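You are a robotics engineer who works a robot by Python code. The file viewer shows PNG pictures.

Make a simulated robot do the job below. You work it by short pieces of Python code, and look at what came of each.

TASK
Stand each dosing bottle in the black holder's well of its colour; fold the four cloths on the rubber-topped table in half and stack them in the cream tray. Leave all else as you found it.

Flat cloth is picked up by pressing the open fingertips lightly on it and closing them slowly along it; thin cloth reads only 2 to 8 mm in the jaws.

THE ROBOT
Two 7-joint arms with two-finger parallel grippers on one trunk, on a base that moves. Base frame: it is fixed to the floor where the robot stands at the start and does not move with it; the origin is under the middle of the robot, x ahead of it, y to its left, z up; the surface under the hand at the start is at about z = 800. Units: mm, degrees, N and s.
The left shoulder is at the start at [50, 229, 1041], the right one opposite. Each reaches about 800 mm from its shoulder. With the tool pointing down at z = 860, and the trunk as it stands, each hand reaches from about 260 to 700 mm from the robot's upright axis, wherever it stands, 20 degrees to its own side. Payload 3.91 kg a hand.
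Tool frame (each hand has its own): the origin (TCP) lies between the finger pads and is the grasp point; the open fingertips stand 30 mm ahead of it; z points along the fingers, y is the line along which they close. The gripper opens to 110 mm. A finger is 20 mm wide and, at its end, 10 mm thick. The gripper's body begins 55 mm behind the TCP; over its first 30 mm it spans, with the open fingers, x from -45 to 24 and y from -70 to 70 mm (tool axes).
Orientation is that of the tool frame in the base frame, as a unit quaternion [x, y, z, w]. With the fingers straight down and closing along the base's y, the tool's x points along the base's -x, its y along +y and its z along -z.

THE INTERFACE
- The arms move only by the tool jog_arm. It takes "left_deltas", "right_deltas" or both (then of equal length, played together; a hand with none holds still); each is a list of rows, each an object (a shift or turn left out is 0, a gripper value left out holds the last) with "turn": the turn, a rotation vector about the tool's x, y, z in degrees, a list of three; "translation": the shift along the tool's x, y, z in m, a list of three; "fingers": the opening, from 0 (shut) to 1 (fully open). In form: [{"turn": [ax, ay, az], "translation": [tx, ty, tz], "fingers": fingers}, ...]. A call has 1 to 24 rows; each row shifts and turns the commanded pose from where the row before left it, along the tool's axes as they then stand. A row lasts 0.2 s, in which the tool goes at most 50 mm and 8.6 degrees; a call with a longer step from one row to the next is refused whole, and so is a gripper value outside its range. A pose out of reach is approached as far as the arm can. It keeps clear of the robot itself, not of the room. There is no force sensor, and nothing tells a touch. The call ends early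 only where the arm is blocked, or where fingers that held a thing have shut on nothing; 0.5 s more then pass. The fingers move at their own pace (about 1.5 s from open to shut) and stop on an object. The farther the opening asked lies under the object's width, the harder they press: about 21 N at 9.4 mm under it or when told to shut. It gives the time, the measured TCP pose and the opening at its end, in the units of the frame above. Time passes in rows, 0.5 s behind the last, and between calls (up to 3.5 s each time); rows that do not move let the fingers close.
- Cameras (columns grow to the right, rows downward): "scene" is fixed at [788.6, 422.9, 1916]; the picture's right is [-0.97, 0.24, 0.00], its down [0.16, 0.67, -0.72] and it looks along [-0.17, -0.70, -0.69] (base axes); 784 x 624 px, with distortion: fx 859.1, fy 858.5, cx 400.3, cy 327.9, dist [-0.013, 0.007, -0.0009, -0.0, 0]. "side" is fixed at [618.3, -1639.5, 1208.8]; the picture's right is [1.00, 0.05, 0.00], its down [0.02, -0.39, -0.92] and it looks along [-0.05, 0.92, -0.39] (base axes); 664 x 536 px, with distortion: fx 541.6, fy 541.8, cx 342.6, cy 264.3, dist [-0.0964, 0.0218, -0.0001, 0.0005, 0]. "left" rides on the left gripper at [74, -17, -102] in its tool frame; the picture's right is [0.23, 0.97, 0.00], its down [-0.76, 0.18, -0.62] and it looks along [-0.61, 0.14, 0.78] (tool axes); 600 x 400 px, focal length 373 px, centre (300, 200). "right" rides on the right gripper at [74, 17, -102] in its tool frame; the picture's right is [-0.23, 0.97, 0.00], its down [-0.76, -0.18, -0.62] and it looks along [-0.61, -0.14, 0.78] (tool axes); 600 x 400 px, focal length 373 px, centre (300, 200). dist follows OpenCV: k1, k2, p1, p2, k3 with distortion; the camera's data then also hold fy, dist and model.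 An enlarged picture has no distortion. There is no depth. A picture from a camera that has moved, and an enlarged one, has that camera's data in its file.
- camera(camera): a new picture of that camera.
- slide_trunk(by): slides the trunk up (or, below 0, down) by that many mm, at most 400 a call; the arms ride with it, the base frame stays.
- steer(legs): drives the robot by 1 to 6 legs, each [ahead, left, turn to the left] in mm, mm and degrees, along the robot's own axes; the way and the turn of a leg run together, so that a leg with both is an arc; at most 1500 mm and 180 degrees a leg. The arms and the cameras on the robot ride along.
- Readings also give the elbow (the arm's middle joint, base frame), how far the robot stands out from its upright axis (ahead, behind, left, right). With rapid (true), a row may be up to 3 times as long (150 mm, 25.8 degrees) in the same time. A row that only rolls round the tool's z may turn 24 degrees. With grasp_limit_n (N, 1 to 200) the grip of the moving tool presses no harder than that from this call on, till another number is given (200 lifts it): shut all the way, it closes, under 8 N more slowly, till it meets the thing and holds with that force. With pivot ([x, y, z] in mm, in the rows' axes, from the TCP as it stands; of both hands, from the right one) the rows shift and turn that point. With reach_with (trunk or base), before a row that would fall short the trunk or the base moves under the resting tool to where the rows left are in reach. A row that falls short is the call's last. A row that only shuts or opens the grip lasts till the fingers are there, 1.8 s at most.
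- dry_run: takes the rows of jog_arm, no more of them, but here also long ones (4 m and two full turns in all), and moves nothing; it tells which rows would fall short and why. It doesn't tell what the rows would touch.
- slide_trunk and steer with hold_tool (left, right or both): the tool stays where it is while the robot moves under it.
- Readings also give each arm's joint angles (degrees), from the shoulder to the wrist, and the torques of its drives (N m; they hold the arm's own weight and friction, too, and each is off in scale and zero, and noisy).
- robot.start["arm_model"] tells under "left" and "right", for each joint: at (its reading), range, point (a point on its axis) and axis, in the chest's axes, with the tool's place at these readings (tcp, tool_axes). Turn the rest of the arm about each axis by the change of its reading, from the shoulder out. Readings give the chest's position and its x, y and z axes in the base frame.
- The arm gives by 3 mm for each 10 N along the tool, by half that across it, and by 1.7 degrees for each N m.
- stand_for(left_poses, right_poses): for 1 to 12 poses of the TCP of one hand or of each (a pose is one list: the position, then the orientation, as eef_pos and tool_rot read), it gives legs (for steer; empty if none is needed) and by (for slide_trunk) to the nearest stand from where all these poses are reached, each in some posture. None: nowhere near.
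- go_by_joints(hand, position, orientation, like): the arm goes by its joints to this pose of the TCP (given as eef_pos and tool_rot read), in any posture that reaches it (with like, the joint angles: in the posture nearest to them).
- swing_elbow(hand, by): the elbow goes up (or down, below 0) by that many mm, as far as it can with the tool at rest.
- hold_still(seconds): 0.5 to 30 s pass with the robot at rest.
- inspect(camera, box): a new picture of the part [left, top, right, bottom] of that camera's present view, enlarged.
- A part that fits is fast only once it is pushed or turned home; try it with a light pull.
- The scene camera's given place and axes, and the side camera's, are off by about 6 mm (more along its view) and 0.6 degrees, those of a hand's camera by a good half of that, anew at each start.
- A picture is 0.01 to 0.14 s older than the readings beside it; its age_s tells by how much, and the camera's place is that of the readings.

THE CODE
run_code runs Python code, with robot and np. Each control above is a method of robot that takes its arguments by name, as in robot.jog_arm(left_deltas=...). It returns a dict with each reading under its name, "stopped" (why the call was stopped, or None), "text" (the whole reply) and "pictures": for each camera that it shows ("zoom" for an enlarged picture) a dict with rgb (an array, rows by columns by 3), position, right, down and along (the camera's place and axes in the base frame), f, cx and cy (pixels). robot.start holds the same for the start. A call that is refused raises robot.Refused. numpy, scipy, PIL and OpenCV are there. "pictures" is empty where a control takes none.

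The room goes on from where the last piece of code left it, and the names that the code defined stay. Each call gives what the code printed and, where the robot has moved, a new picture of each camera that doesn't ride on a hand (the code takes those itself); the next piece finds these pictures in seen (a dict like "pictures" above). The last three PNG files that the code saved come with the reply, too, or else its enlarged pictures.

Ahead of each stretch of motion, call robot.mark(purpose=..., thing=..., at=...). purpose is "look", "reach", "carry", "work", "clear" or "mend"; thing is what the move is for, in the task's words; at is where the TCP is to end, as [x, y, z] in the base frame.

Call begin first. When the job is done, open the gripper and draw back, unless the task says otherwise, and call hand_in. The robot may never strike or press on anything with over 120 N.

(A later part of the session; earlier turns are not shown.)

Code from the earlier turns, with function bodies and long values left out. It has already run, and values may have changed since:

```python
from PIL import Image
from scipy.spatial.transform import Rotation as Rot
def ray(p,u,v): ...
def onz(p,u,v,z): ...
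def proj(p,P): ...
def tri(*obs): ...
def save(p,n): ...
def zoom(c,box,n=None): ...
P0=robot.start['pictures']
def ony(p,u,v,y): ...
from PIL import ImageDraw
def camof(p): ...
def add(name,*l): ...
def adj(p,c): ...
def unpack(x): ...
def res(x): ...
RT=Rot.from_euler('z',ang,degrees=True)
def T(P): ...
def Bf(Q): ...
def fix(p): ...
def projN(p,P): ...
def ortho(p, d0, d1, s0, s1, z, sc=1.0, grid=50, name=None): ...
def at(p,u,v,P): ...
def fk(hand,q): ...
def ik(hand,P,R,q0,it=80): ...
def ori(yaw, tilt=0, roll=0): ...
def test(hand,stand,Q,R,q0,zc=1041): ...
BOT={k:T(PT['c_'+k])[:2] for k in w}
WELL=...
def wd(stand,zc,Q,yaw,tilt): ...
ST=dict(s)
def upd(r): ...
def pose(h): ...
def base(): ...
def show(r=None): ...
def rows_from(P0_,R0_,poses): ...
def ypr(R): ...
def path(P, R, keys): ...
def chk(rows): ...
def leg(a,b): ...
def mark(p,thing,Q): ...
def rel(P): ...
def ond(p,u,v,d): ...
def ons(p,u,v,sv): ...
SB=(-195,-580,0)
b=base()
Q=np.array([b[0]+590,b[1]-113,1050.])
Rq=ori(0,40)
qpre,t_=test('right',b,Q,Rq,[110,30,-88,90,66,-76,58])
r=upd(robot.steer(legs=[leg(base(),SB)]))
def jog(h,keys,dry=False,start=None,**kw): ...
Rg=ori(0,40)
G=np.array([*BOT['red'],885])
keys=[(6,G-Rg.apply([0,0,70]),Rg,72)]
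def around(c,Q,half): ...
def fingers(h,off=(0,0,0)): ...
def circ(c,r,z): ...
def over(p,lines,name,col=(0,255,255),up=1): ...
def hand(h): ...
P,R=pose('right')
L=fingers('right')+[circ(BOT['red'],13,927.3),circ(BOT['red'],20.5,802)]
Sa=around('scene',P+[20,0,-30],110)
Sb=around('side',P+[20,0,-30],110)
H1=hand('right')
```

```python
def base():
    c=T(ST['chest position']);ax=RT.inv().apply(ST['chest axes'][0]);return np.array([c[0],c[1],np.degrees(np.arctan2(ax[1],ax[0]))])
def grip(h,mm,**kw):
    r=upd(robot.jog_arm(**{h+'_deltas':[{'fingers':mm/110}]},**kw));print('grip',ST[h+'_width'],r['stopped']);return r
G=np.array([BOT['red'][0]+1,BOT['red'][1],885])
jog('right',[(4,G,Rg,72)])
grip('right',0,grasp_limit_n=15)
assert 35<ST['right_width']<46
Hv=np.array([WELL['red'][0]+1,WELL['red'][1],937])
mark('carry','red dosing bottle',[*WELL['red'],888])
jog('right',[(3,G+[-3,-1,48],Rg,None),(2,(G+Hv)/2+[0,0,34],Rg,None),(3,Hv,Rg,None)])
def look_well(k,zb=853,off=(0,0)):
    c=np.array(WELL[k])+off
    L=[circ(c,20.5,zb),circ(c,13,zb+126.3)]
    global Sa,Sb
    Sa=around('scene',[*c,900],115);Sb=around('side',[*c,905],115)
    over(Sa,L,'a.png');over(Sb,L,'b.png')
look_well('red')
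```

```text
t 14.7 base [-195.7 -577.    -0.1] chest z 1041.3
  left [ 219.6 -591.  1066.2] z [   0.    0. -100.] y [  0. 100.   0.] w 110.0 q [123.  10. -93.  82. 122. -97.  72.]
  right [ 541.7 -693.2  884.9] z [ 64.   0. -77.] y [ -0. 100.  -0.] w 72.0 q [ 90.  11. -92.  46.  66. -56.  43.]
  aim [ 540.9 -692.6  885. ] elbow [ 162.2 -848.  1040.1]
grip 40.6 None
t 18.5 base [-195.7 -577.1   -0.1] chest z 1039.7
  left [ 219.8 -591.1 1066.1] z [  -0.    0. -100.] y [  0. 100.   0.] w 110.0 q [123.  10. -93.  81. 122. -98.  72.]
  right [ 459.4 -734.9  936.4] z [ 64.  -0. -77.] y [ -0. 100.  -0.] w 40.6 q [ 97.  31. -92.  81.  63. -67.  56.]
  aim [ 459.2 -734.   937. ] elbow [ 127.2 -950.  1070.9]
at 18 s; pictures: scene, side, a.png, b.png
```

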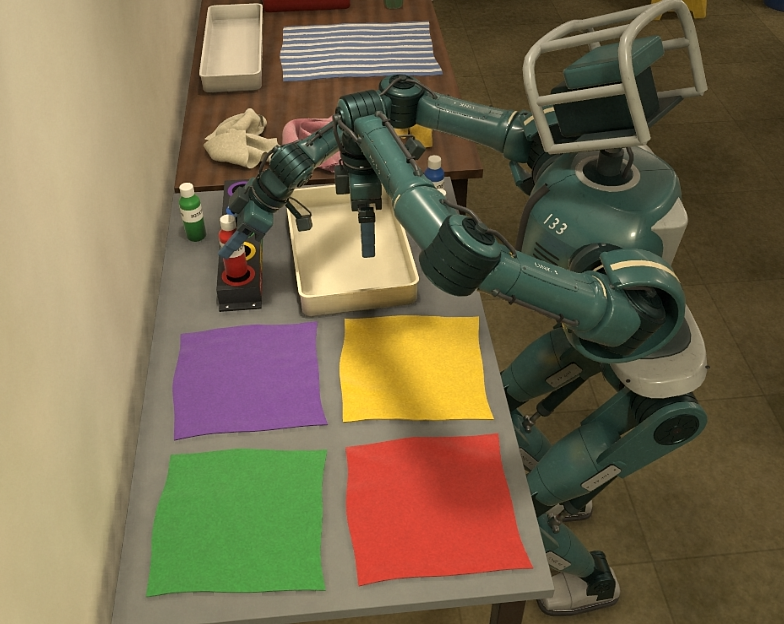

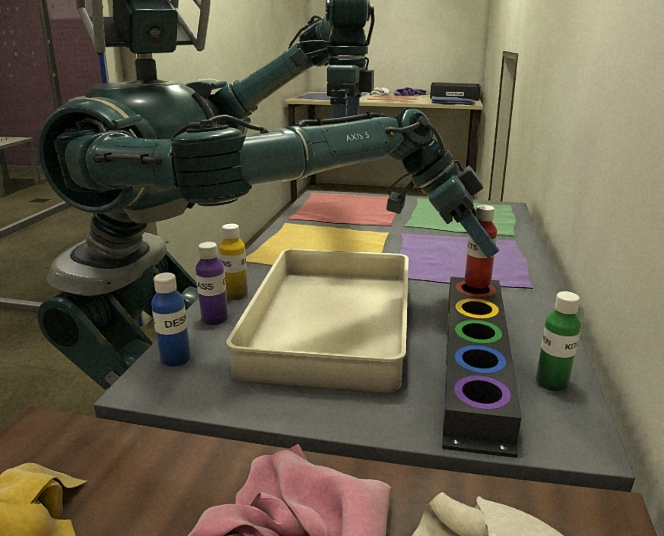

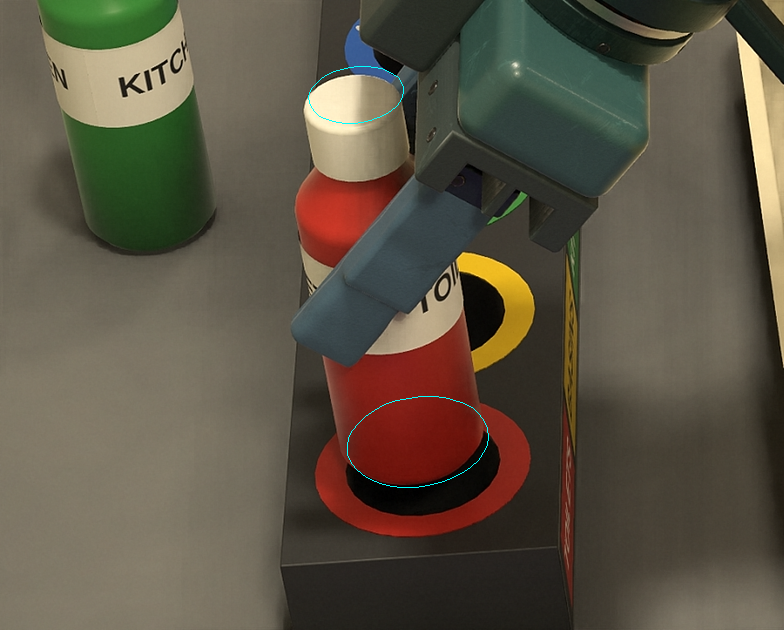

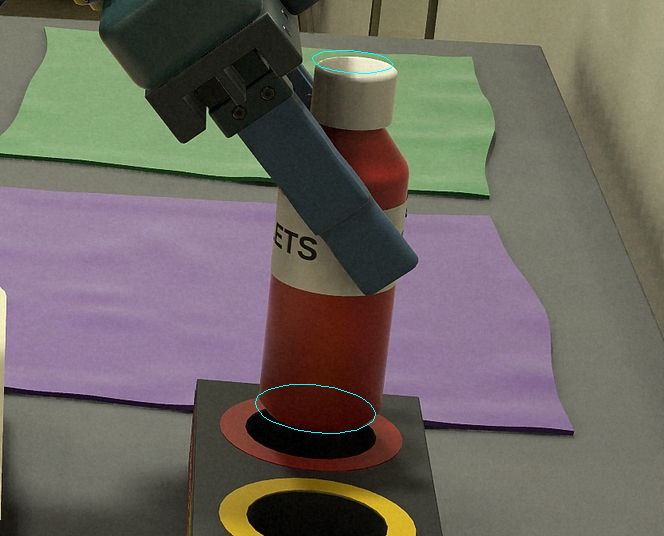

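```python
def lower(h,dd,ds,zend):
    P,R=pose(h);c=P+[dd,ds,0];z0=P[2];n=z0-zend
    ps=[(np.r_[c[:2],z0-a],R,None) for a in (2,6,12,22,n-13,n-4,n)]
    r=upd(robot.jog_arm(**{h+'_deltas':rows_from(P,R,ps)}));show(r);print('aim',ps[-1][0],'torques',ST[h+'_joint torques'])
print(ST['right_joint torques'])
lower('right',-1.8,-0.6,888.5)
look_well('red',803)
```

```text
[17.68, -0.46, 6.85, -1.08, -0.46, 0.48, -0.09]
t 20.1 base [-196.1 -577.1   -0.1] chest z 1041.8
  left [ 219.3 -591.  1066.5] z [   0.    0. -100.] y [  0. 100.   0.] w 110.0 q [123.  10. -93.  82. 122. -97.  72.]
  right [ 457.8 -734.9  892.2] z [ 65.   0. -76.] y [ -0. 100.   0.] w 40.6 q [ 92.  32. -94.  82.  59. -63.  59.]
aim [ 457.6 -735.5  888.5] torques [13.11, -0.74, 4.61, -0.87, 0.03, 0.37, -0.1]
at 20 s; pictures: scene, side, a.png, b.png
```

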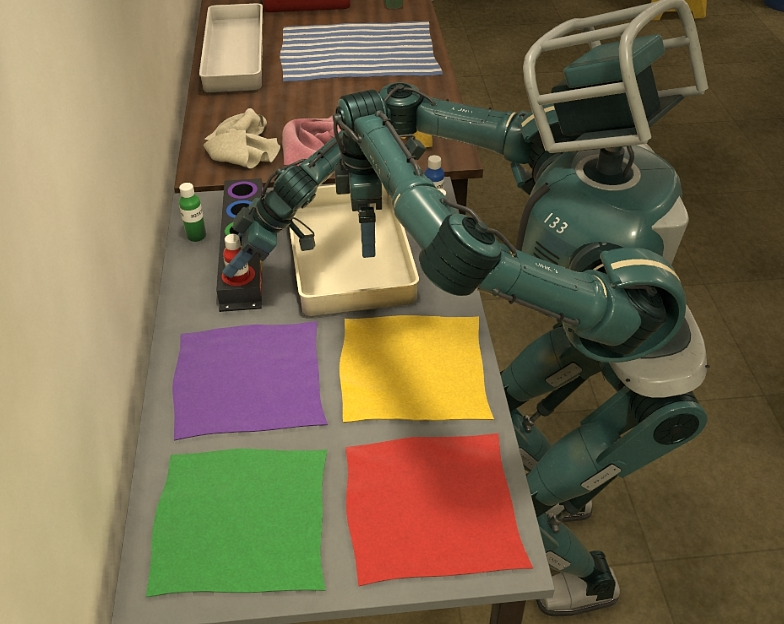

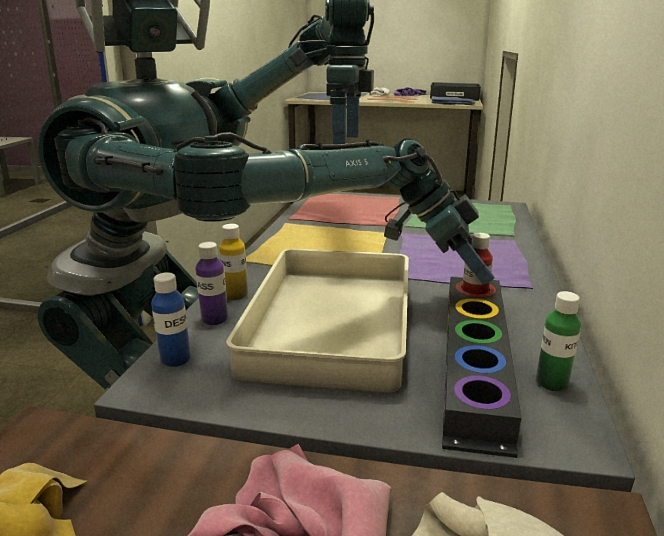

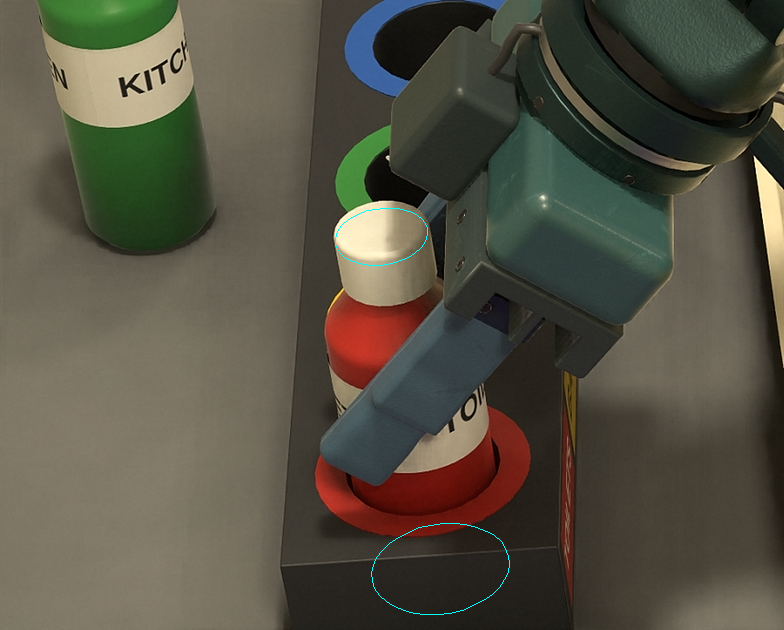

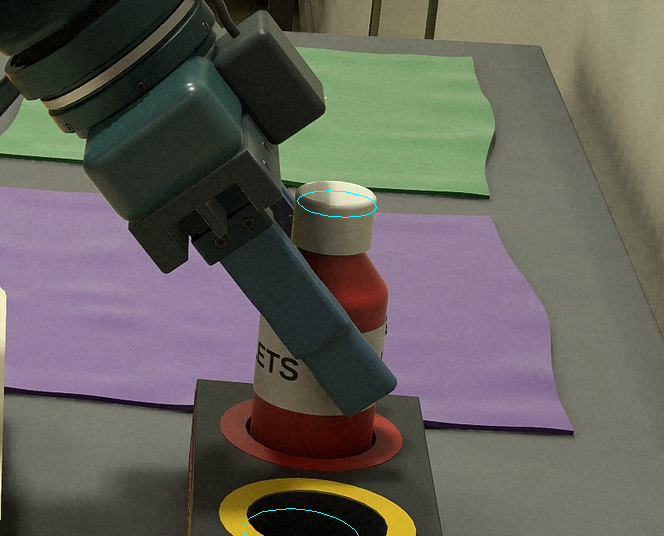

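```python
CMD={'right':(np.array([457.6,-735.5,888.5]),Rg)}
mark('clear','red dosing bottle',[425,-735,955])
grip('right',62)
Rg2=ori(-8,40);G=np.array([BOT['green'][0]+1,BOT['green'][1],885])
mark('reach','green dosing bottle',G)
jog('right',[(3,[425,-736,955],Rg,66),(3,[445,-815,985],ori(-4,40),72),(4,G-Rg2.apply([0,0,65]),Rg2,72),(4,G,Rg2,72)],start=CMD['right'])
P,R=pose('right')
L=fingers('right')+[circ(BOT['green'],13,927.3)]
over(around('scene',P,110),L,'a.png');over(around('side',P,110),L,'b.png');over(hand('right'),L,'c.png',up=2)
```

```text
grip 61.6 None
t 24.2 base [-195.7 -577.2   -0.1] chest z 1042.1
  left [ 219.6 -591.1 1066.2] z [   0.    0. -100.] y [  0. 100.   0.] w 110.0 q [123.  10. -93.  82. 121. -97.  72.]
  right [ 557.  -916.7  885.3] z [ 64.  -9. -76.] y [13. 99.  0.] w 71.7 q [ 88.  28. -88.  39.  73. -52.  24.]
  aim [ 555.6 -917.1  885. ] elbow [ 136.3 -935.7 1032.9]
at 24 s; pictures: scene, side, a.png, b.png, c.png
```

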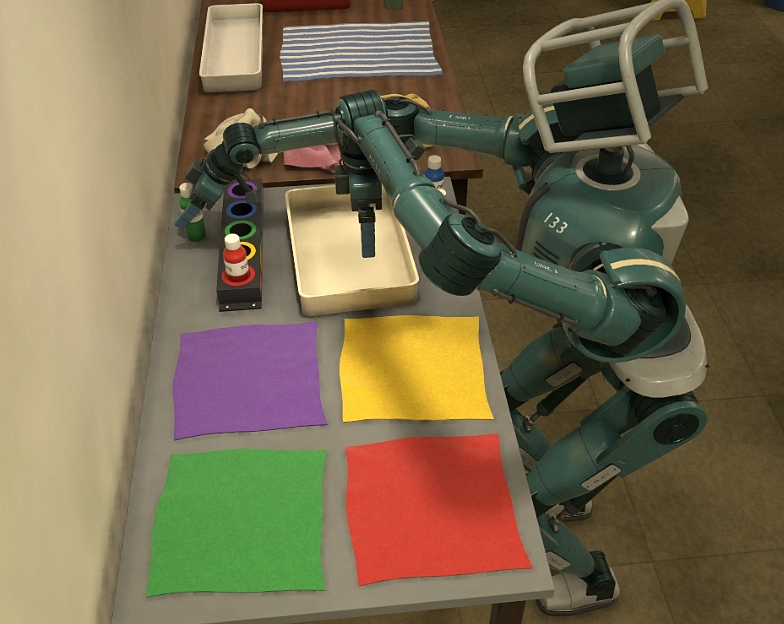

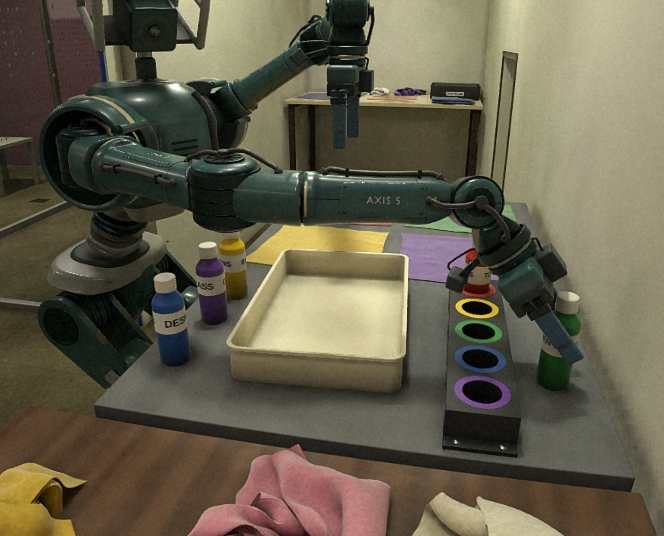

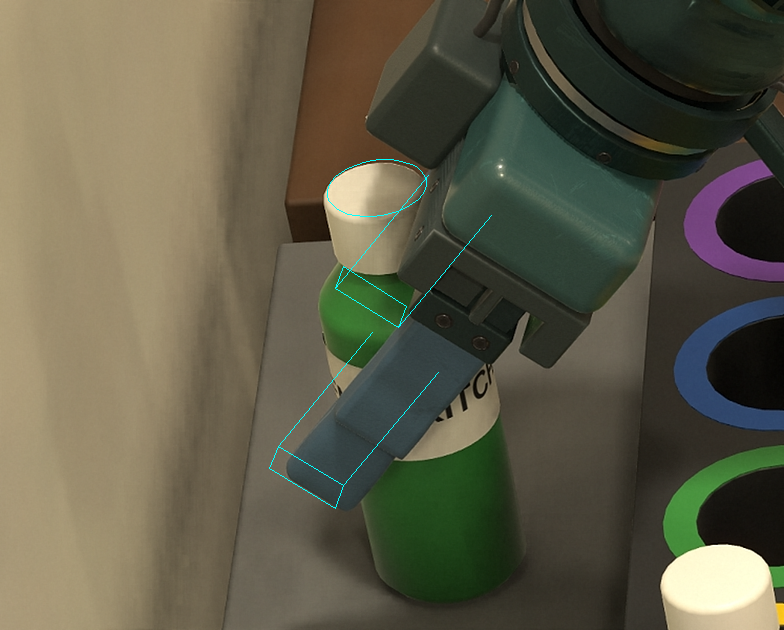

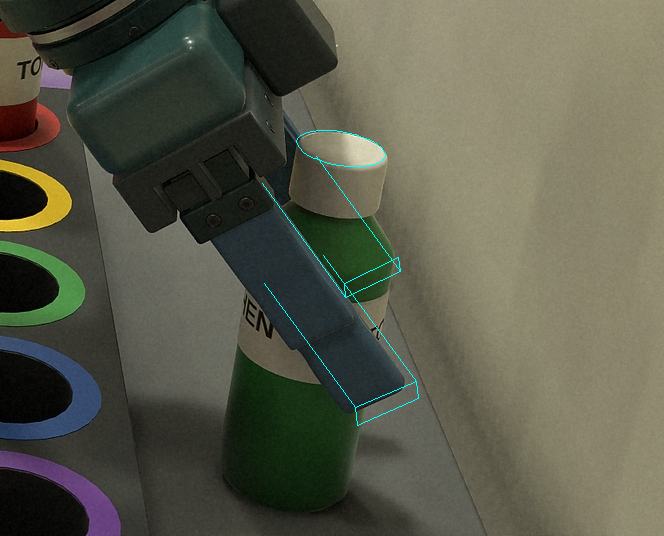

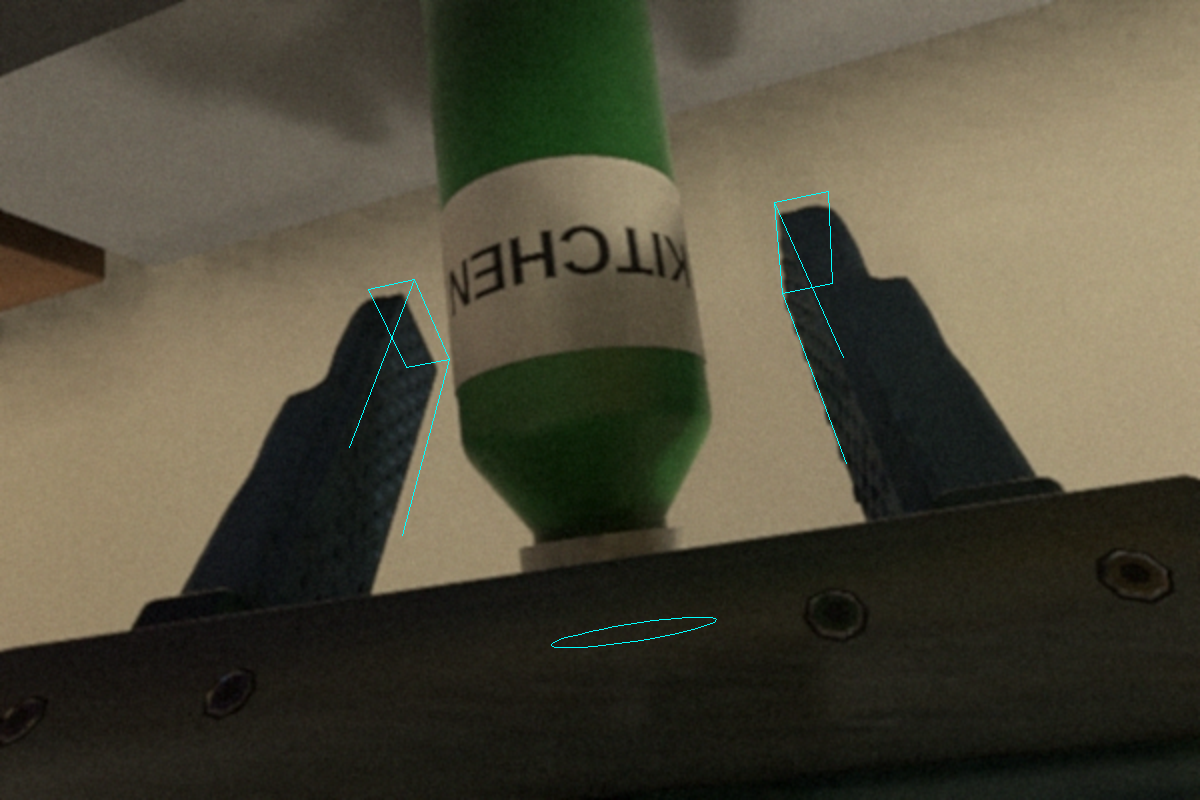

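```python
r=upd(robot.jog_arm(right_deltas=[{'translation':[0,-0.003,0],'fingers':0.5},{'fingers':0}]));print(ST['right_width'],r['stopped'])
assert 35<ST['right_width']<46
G,_=pose('right')
Hv=np.array([WELL['green'][0]+1,WELL['green'][1]-2,937])
mark('carry','green dosing bottle',[*WELL['green'],892])
jog('right',[(3,G+[-3,1,48],Rg2,None),(2,(G+Hv)/2+[0,0,34],ori(-4,40),None),(3,Hv,Rg,None)])
def look_well(k,zb=851,off=(0,0)):
    c=np.array(WELL[k])+off
    L=[circ(c,21,zb),circ(c,21,zb+20),circ(c,13.3,zb+126.3)]
    global Sa,Sb
    Sa=around('scene',[*c,900],115);Sb=around('side',[*c,905],115)
    over(Sa,L,'a.png');over(Sb,L,'b.png')
look_well('green')
```

```text
40.3 None
t 28.2 base [-195.5 -577.2   -0.1] chest z 1041.3
  left [ 219.8 -591.1 1066. ] z [  -0.    0. -100.] y [  0. 100.   0.] w 110.0 q [123.  10. -93.  82. 122. -98.  72.]
  right [ 459.1 -875.6  935.5] z [ 65.  -1. -76.] y [  1. 100.  -1.] w 40.3 q [ 96.  48. -92.  82.  69. -60.  40.]
  aim [ 459.2 -875.9  937. ] elbow [   75.1 -1023.   1064.1]
at 28 s; pictures: scene, side, a.png, b.png
```

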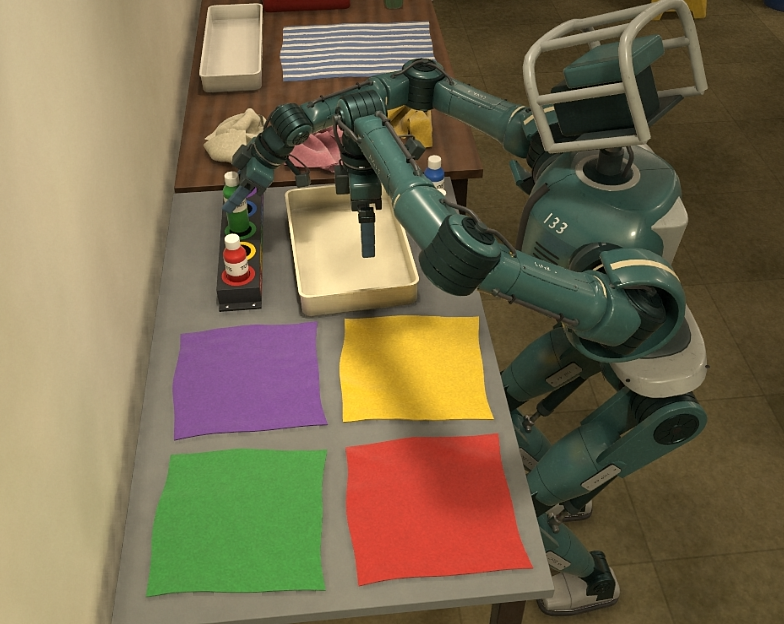

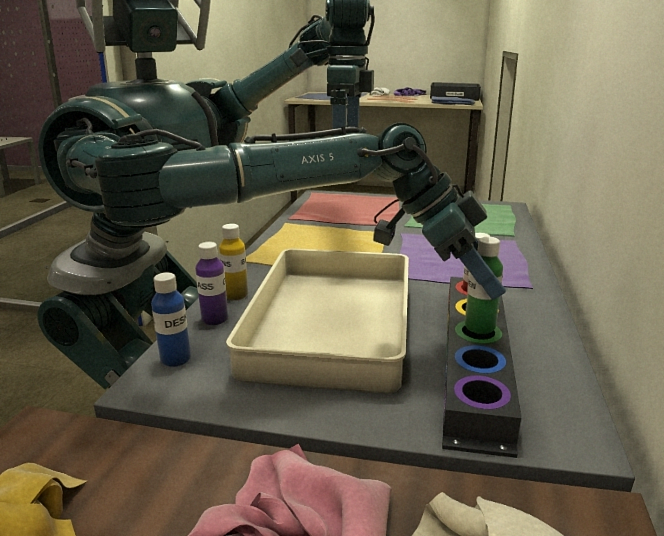

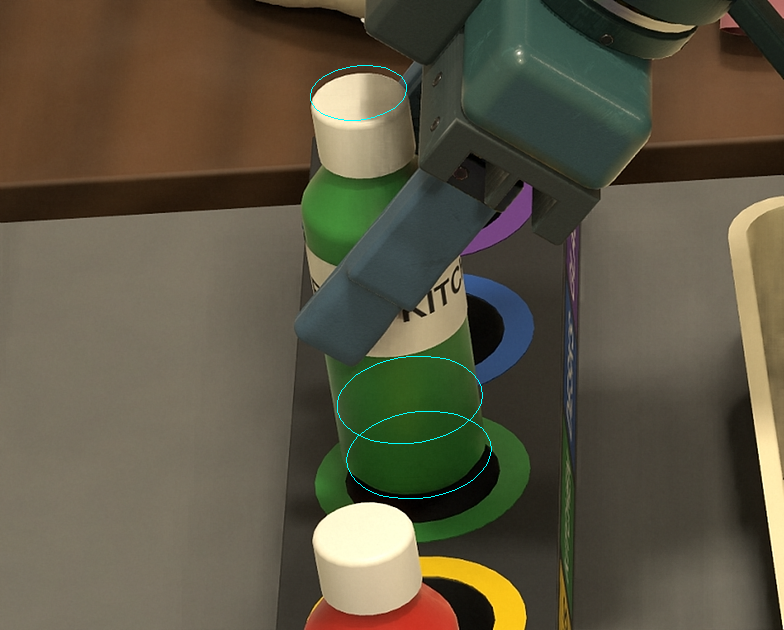

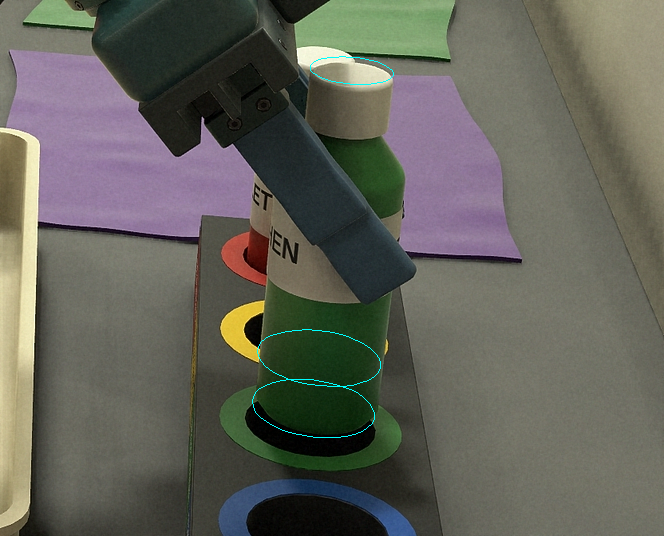

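```python
def lower(h,dd,ds,zend):
    P,R=pose(h);c=P+[dd,ds,0];z0=P[2];n=z0-zend
    ps=[(np.r_[c[:2],z0-a],R,None) for a in (2,6,12,22,n-12,n-4,n)]
    r=upd(robot.jog_arm(**{h+'_deltas':rows_from(P,R,ps)}));show(r);print('aim',ps[-1][0],'torques',ST[h+'_joint torques'])
    CMD[h]=(ps[-1][0],R)
print(ST['right_joint torques'])
lower('right',-1.5,0,890.5)
look_well('green',806)
```

```text
[16.48, -0.27, 7.12, -0.57, -0.38, 0.65, -0.01]
t 29.9 base [-195.8 -577.1   -0.1] chest z 1041.4
  left [ 219.5 -590.9 1066.3] z [   0.    0. -100.] y [  0. 100.   0.] w 110.0 q [123.  10. -93.  82. 122. -97.  72.]
  right [ 457.7 -875.5  892.7] z [ 65.  -0. -76.] y [ -0. 100.  -0.] w 40.3 q [ 92.  48. -93.  82.  65. -56.  42.]
aim [ 457.6 -875.6  890.5] torques [12.93, 0.02, 5.55, -0.12, -0.15, 0.45, -0.01]
at 30 s; pictures: scene, side, a.png, b.png
```

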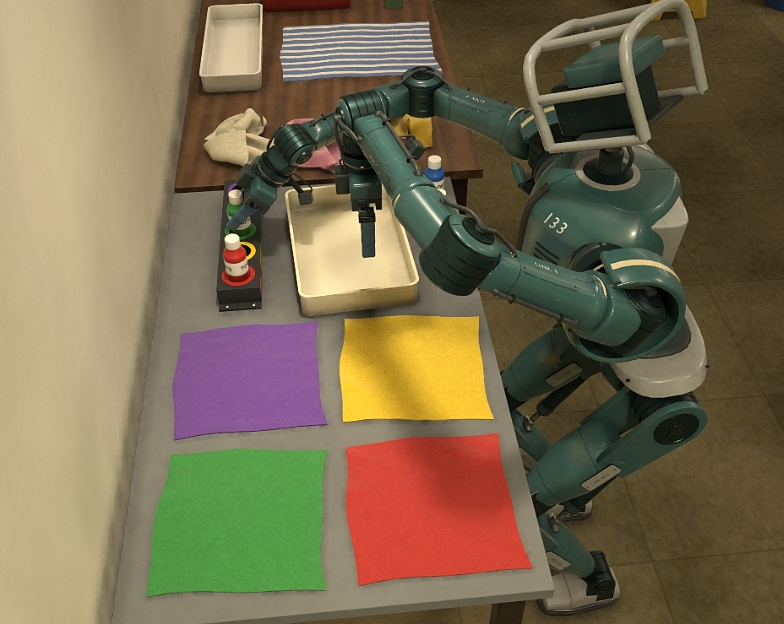

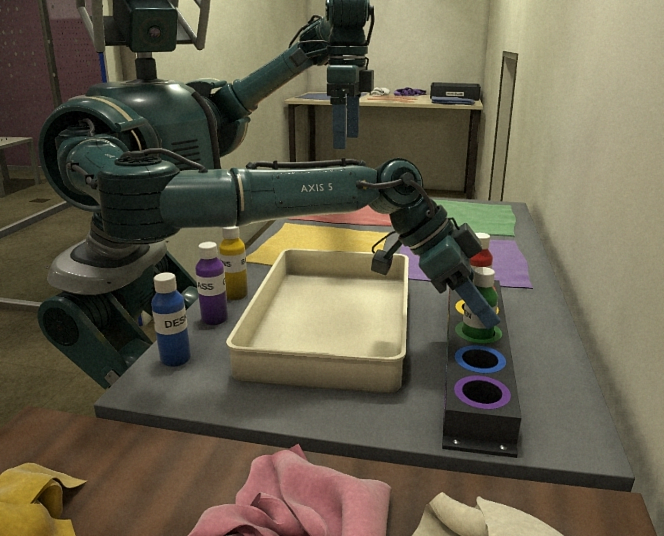

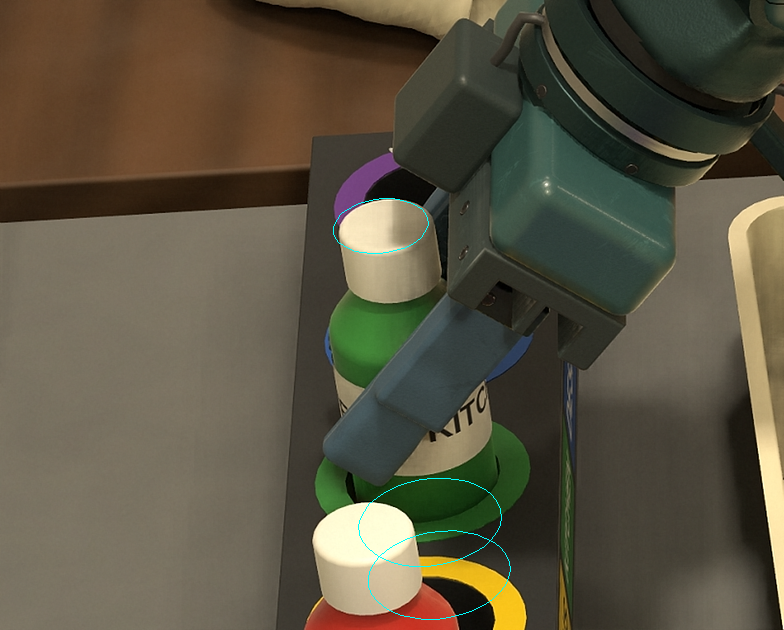

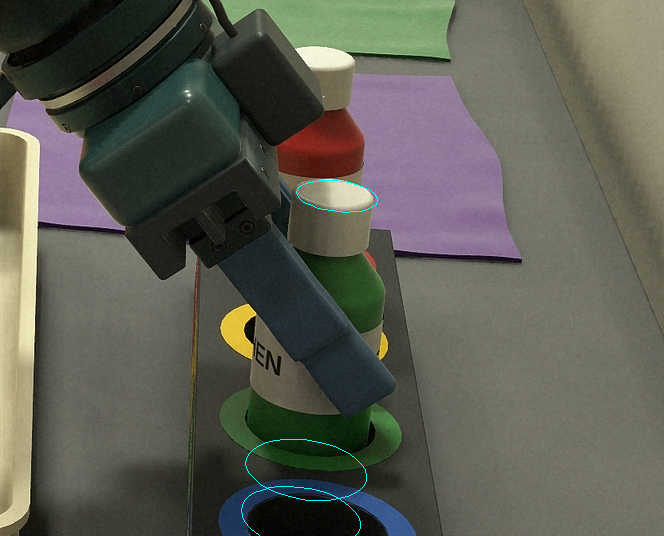

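```python
qn=ST['right_joint angles']
for SA in [(-265,-580,0),(-255,-560,0)]:
  print(SA)
  for k,yaw,tilt,wy in [('blue',45,42,-5),('purple',75,42,-12),('yellow',90,42,0)]:
    Rk=ori(yaw,tilt);G=np.array([*BOT[k],885])
    print(' ',k,test('right',SA,G,Rk,qn)[1])
    print('   pre ',test('right',SA,G-Rk.apply([0,0,65]),Rk,qn)[1])
    print('   well',test('right',SA,[*WELL[k],937],ori(wy,tilt),qn)[1])
```

```text
(-265, -580, 0)
  blue e=0.0 margin=16 q=[ 90. 116. -93. 128. 115. -53. -42.] tcp=[ 318. -382. -156.] wrist=[ 228. -472.  -15.] elbow=[ -69. -516.   -0.]
   pre  e=0.0 margin=18 q=[102. 122. -90. 126. 119. -71. -43.] tcp=[ 287. -413. -108.] wrist=[ 197. -503.   34.] elbow=[ -96. -501.  -32.]
   well e=0.0 margin=52 q=[ 88.  39. -78.  54.  67. -59.  23.] tcp=[ 723. -364. -104.] wrist=[ 597. -353.   37.] elbow=[ 304. -408.   -3.]
  purple e=0.0 margin=13 q=[ 80.  97. -84. 131. 120. -56. -51.] tcp=[ 325. -263. -156.] wrist=[ 292. -386.  -15.] elbow=[  34. -539.    5.]
   pre  e=0.0 margin=17 q=[ 94. 103. -86. 127. 127. -70. -54.] tcp=[ 313. -305. -108.] wrist=[ 281. -428.   34.] elbow=[   2. -536.   -2.]
   well e=0.0 margin=43 q=[ 89.  40. -77.  45.  68. -58.  20.] tcp=[ 723. -433. -104.] wrist=[ 599. -407.   37.] elbow=[ 301. -412.   -1.]
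  yellow e=0.0 margin=12 q=[ 73.  79. -75. 132. 115. -59. -45.] tcp=[ 325. -175. -156.] wrist=[ 325. -302.  -15.] elbow=[ 128. -529.  -19.]
   pre  e=0.0 margin=15 q=[ 81.  85. -73. 129. 126. -68. -51.] tcp=[ 325. -218. -108.] wrist=[ 325. -345.   34.] elbow=[  95. -536.   -2.]
   well e=0.0 margin=52 q=[ 89.  29. -80.  60.  61. -62.  35.] tcp=[ 723. -224. -104.] wrist=[ 596. -224.   37.] elbow=[ 331. -361.   -2.]
(-255, -560, 0)
  blue e=0.0 margin=18 q=[ 93. 119. -95. 126. 117. -57. -47.] tcp=[ 308. -402. -156.] wrist=[ 218. -492.  -15.] elbow=[ -82. -510.   -8.]
   pre  e=0.0 margin=21 q=[103. 124. -90. 123. 120. -74. -47.] tcp=[ 277. -433. -108.] wrist=[ 187. -523.   34.] elbow=[-104. -496.  -36.]
   well e=0.0 margin=54 q=[ 88.  42. -78.  56.  68. -59.  22.] tcp=[ 713. -384. -104.] wrist=[ 587. -373.   37.] elbow=[ 293. -422.   -4.]
  purple e=0.0 margin=14 q=[ 83. 101. -87. 130. 122. -59. -56.] tcp=[ 315. -283. -156.] wrist=[ 282. -406.  -15.] elbow=[  12. -537.    6.]
   pre  e=0.0 margin=18 q=[ 96. 106. -88. 126. 128. -73. -58.] tcp=[ 303. -325. -108.] wrist=[ 271. -448.   34.] elbow=[ -15. -533.   -6.]
   well e=0.0 margin=45 q=[ 89.  43. -77.  47.  69. -58.  18.] tcp=[ 713. -453. -104.] wrist=[ 589. -427.   37.] elbow=[ 291. -425.   -2.]
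  yellow e=0.0 margin=11 q=[ 73.  84. -76. 133. 118. -59. -50.] tcp=[ 315. -195. -156.] wrist=[ 315. -322.  -15.] elbow=[ 103. -535.  -11.]
   pre  e=0.0 margin=15 q=[ 84.  90. -77. 129. 128. -70. -55.] tcp=[ 315. -238. -108.] wrist=[ 315. -365.   34.] elbow=[  71. -539.    2.]
   well e=0.0 margin=53 q=[ 89.  33. -80.  64.  62. -62.  35.] tcp=[ 713. -244. -104.] wrist=[ 586. -244.   37.] elbow=[ 321. -380.   -3.]
at 30 s; pictures: none, as the robot has not moved
```

```python
def boxpts(x,y,z,st=6):
    g=[np.linspace(a,b_,max(2,int((b_-a)/st)+1)) for a,b_ in(x,y,z)];X=np.stack(np.meshgrid(*g,indexing='ij'),-1)
    m=np.zeros(X.shape[:3],bool);m[[0,-1]]=True;m[:,[0,-1]]=True;m[:,:,[0,-1]]=True;return X[m]
def handpts(h,wd_):
    o=wd_/2;cy=17 if h=='right' else -17
    L=[boxpts((-10,10),(o,o+10),(0,30),4),boxpts((-10,10),(-o-10,-o),(0,30),4),boxpts((-11,11),(o,o+18),(-55,0)),boxpts((-11,11),(-o-18,-o),(-55,0)),
       boxpts((-24,24),(-max(50,o+18),max(50,o+18)),(-85,-55)),boxpts((-45,-24),(-25,25),(-100,-55)),boxpts((-45,45),(-48,48),(-200,-85),10),boxpts((60,98),(cy-22,cy+22),(-126,-88))]
    return np.vstack(L)
TRC=np.array([243,-824.]);TRA=4.2
STAND={'red':(*WELL['red'],932.5),'green':(*WELL['green'],932.5),'blue':(*BOT['blue'],927.3),'purple':(*BOT['purple'],927.3),'yellow':(*BOT['yellow'],927.3)}
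def clear(h,ps,w0,skip=(),held=False):
    out={};wd_=w0
    for P,R,g in ps:
        if g is not None: wd_=g
        X=R.apply(handpts(h,wd_))+P
        if held: X=np.vstack([X]+[np.array(circ(P[:2],21,P[2]-86+dz)) for dz in(0,20,40,60,80)])
        dd={}
        for k,(a,b_,zt) in STAND.items():
            if k in skip: continue
            rr=np.hypot(X[:,0]-a,X[:,1]-b_)
            dd[k]=min(np.hypot(np.maximum(rr-13.5,0),np.maximum(X[:,2]-zt,0)).min(),np.hypot(np.maximum(rr-21,0),np.maximum(X[:,2]-zt+26,0)).min())
        Lc=Rot.from_euler('z',-TRA,degrees=True).apply(X-[*TRC,0]);e=np.maximum(np.abs(Lc[:,0])-109.5,np.abs(Lc[:,1])-170.5)
        dd['tray']=np.hypot(np.maximum(np.abs(e)-3,0),np.maximum(X[:,2]-857,0)).min()
        dd['holder']=np.linalg.norm(np.maximum(np.abs(X-[458,-873.5,822])-[40,179,22],0),axis=1).min()
        for k,v in dd.items(): out[k]=min(out.get(k,1e9),round(float(v)))
    return {k:v for k,v in out.items() if v<60}
mark('clear','green dosing bottle',[425,-876,955])
grip('right',62)
jog('right',[(4,[420,-877,960],Rg,68)],start=CMD['right'])
SA=(-265,-580,0)
Rb=ori(45,42);G=np.array([*BOT['blue'],885])
mark('reach','blue dosing bottle',G)
r=upd(robot.steer(legs=[leg(base(),SA)]));show(r)
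keys=[(6,[175,-985,1000],ori(18,42),70),(6,G-Rb.apply([0,0,105]),Rb,70),(3,G-Rb.apply([0,0,55]),Rb,70)]
print(clear('right',path(*pose('right'),keys+[(3,G,Rb,70)]),68))
jog('right',keys+[(3,G,Rb,70)],dry=True)
```

```text
grip 62.4 None
t 32.0 base [-195.6 -577.1   -0.1] chest z 1041.7
  left [ 219.7 -591.  1066.1] z [  -0.    0. -100.] y [  0. 100.   0.] w 110.0 q [123.  10. -93.  82. 122. -97.  72.]
  right [ 419.7 -877.   960.6] z [ 64.   1. -77.] y [ -0. 100.   0.] w 68.3 q [ 99.  54. -91.  92.  70. -65.  42.]
  aim [ 420. -877.  960.] elbow [   50.1 -1045.8  1072. ]
t 33.2 base [-265.1 -579.2    0. ] chest z 1041.7
  left [ 150.1 -592.6 1066.3] z [   0.    0. -100.] y [  0. 100.   0.] w 110.0 q [123.  10. -93.  82. 122. -97.  72.]
  right [ 350.3 -878.7  960.6] z [ 64.   1. -77.] y [ -1. 100.   1.] w 68.3 q [ 99.  54. -91.  92.  70. -65.  42.]
{'blue': 14, 'purple': 49, 'tray': 39}
(18, np.float64(46.4), np.float64(6.0)) every row is in reach
at 33 s; pictures: scene, side
```

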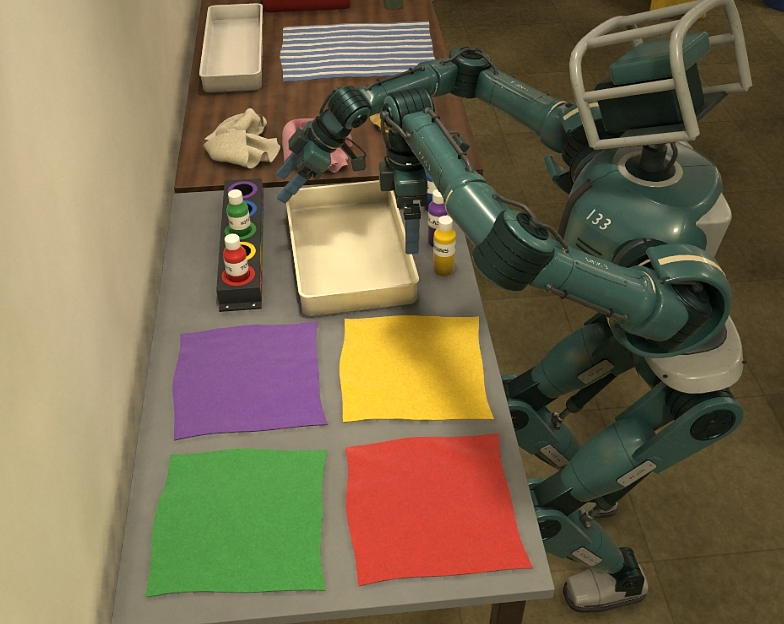

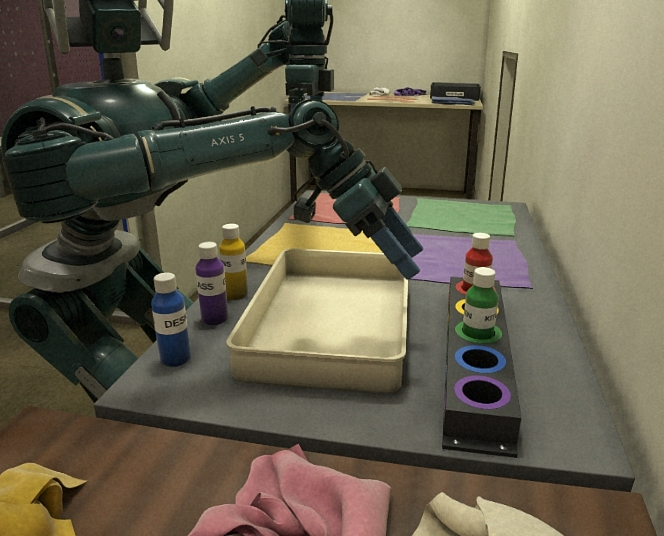

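```python
jog('right',keys)
def look_bot(k):
    P,R=pose('right')
    L=fingers('right')+[circ(BOT[k],13.3,927.3),circ(BOT[k],21,853),circ(BOT[k],21,878)]
    over(around('side',P,110),L,'b.png');over(hand('right'),L,'c.png',up=2)
look_bot('blue')
```

```text
t 36.8 base [-265.2 -579.5    0. ] chest z 1039.1
  left [ 149.9 -592.7 1066.1] z [   0.    0. -100.] y [  0. 100.   0.] w 110.0 q [123.  10. -93.  81. 122. -98.  72.]
  right [  27.2 -987.5  925.8] z [ 47.  47. -74.] y [-71.  71.  -0.] w 68.3 q [107. 122. -94. 127. 116. -71. -41.]
  aim [  27.  -988.   925.9] elbow [ -354.8 -1082.7   996. ]
at 37 s; pictures: scene, side, b.png, c.png
```

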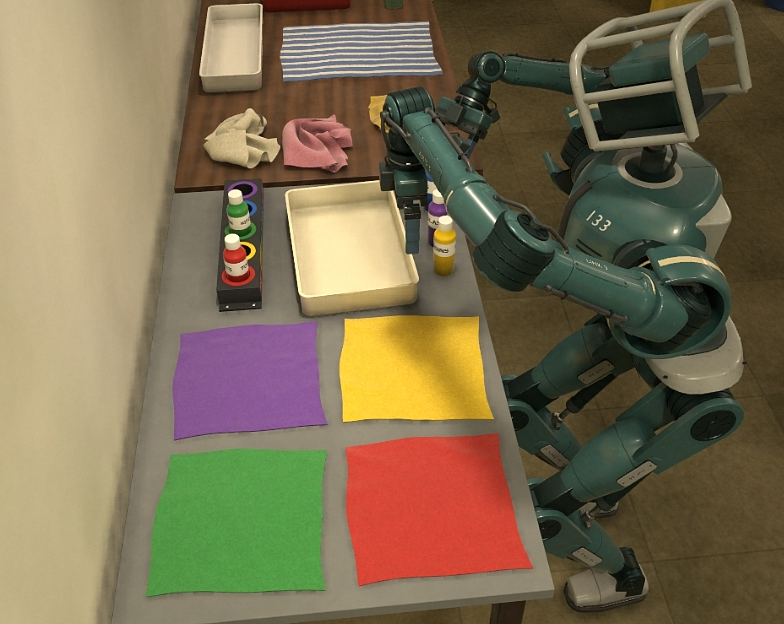

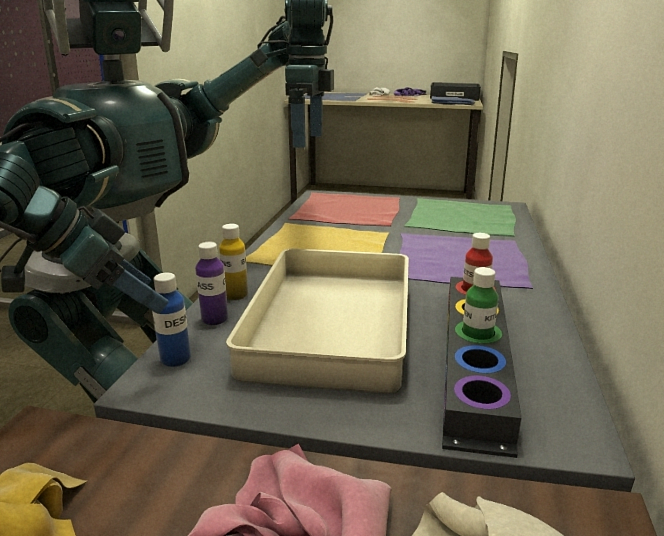

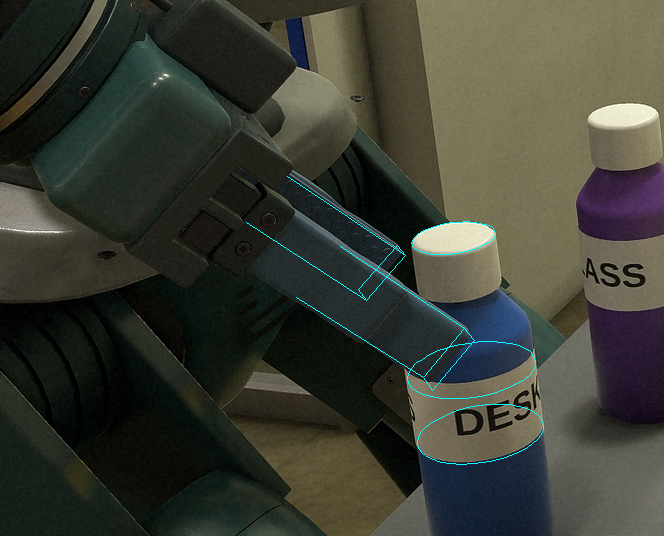

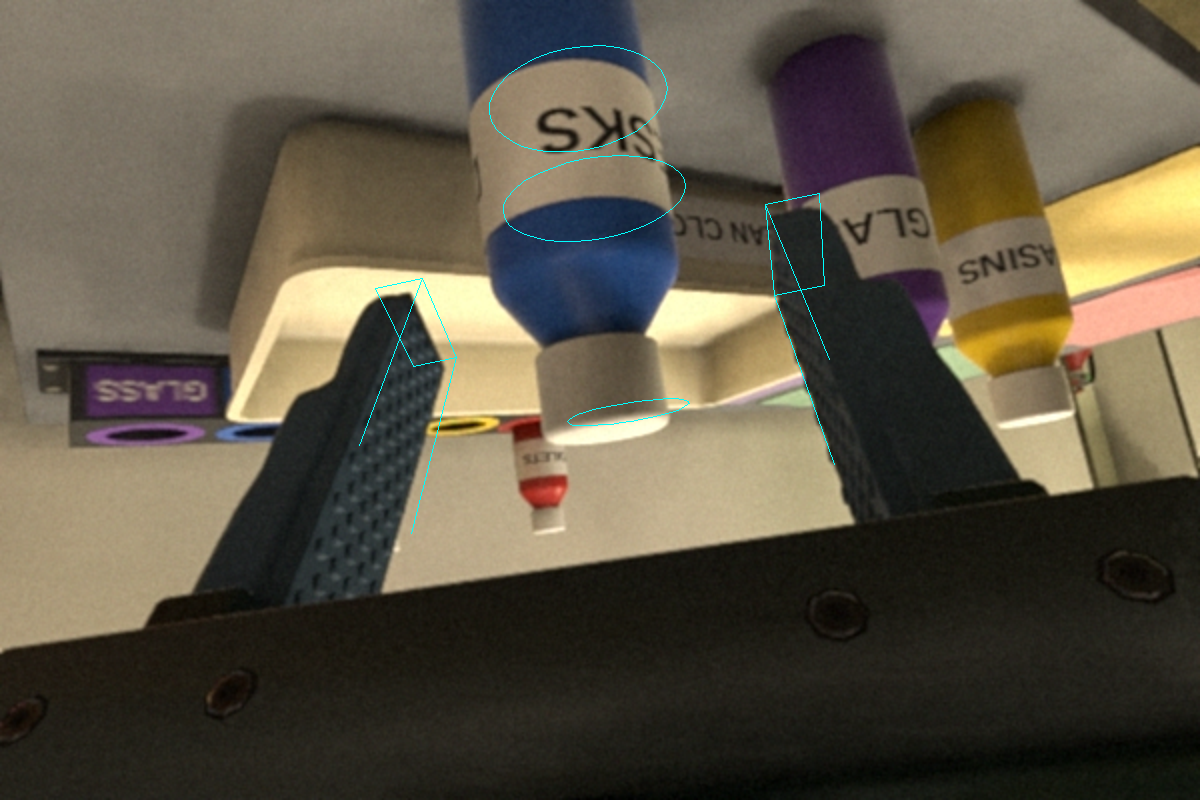

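```python
G=np.array([*BOT['blue'],885])+Rb.apply([0,-2.7,0])
jog('right',[(4,G,Rb,None)])
grip('right',0)
assert 35<ST['right_width']<46
Rw=ori(-4,42);Hv=np.array([WELL['blue'][0],WELL['blue'][1]-2,937])
keys=[(3,G+[4,0,72],Rb,None),(5,[230,-962,978],ori(20,42),None),(5,[405,-947,963],ori(-2,42),None),(3,Hv,Rw,None)]
ps=path(*pose('right'),keys);c_=clear('right',ps,40,skip=['blue'],held=True);print(c_,chk(rows_from(*pose('right'),ps)))
mark('carry','blue dosing bottle',[*WELL['blue'],892])
assert min(c_.values())>=5
jog('right',keys)
look_well('blue')
```

```text
t 38.1 base [-265.5 -579.3    0. ] chest z 1040.9
  left [ 149.9 -592.7 1066.3] z [   0.    0. -100.] y [  0. 100.   0.] w 110.0 q [123.  10. -93.  82. 122. -98.  72.]
  right [  54.8 -963.7  885. ] z [ 47.  47. -74.] y [-71.  71.   0.] w 68.3 q [ 107.  117. -104.  128.  110.  -61.  -39.]
  aim [  54.9 -963.9  885. ] elbow [ -332.1 -1093.6  1001. ]
grip 40.3 None
{'green': 20, 'tray': 25, 'holder': 7} (16, np.float64(44.5), np.float64(6.6))
t 43.3 base [-265.2 -579.4    0. ] chest z 1041.7
  left [ 150.1 -592.7 1066.1] z [   0.    0. -100.] y [  0. 100.   0.] w 110.0 q [123.  10. -93.  82. 122. -97.  72.]
  right [ 458.2 -945.3  937.7] z [ 67.  -4. -74.] y [  7. 100.   0.] w 40.3 q [ 96.  40. -96.  54.  80. -52.  23.]
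  aim [ 458.3 -945.6  937. ] elbow [  35.  -990.2 1067.8]
at 43 s; pictures: scene, side, a.png, b.png
```

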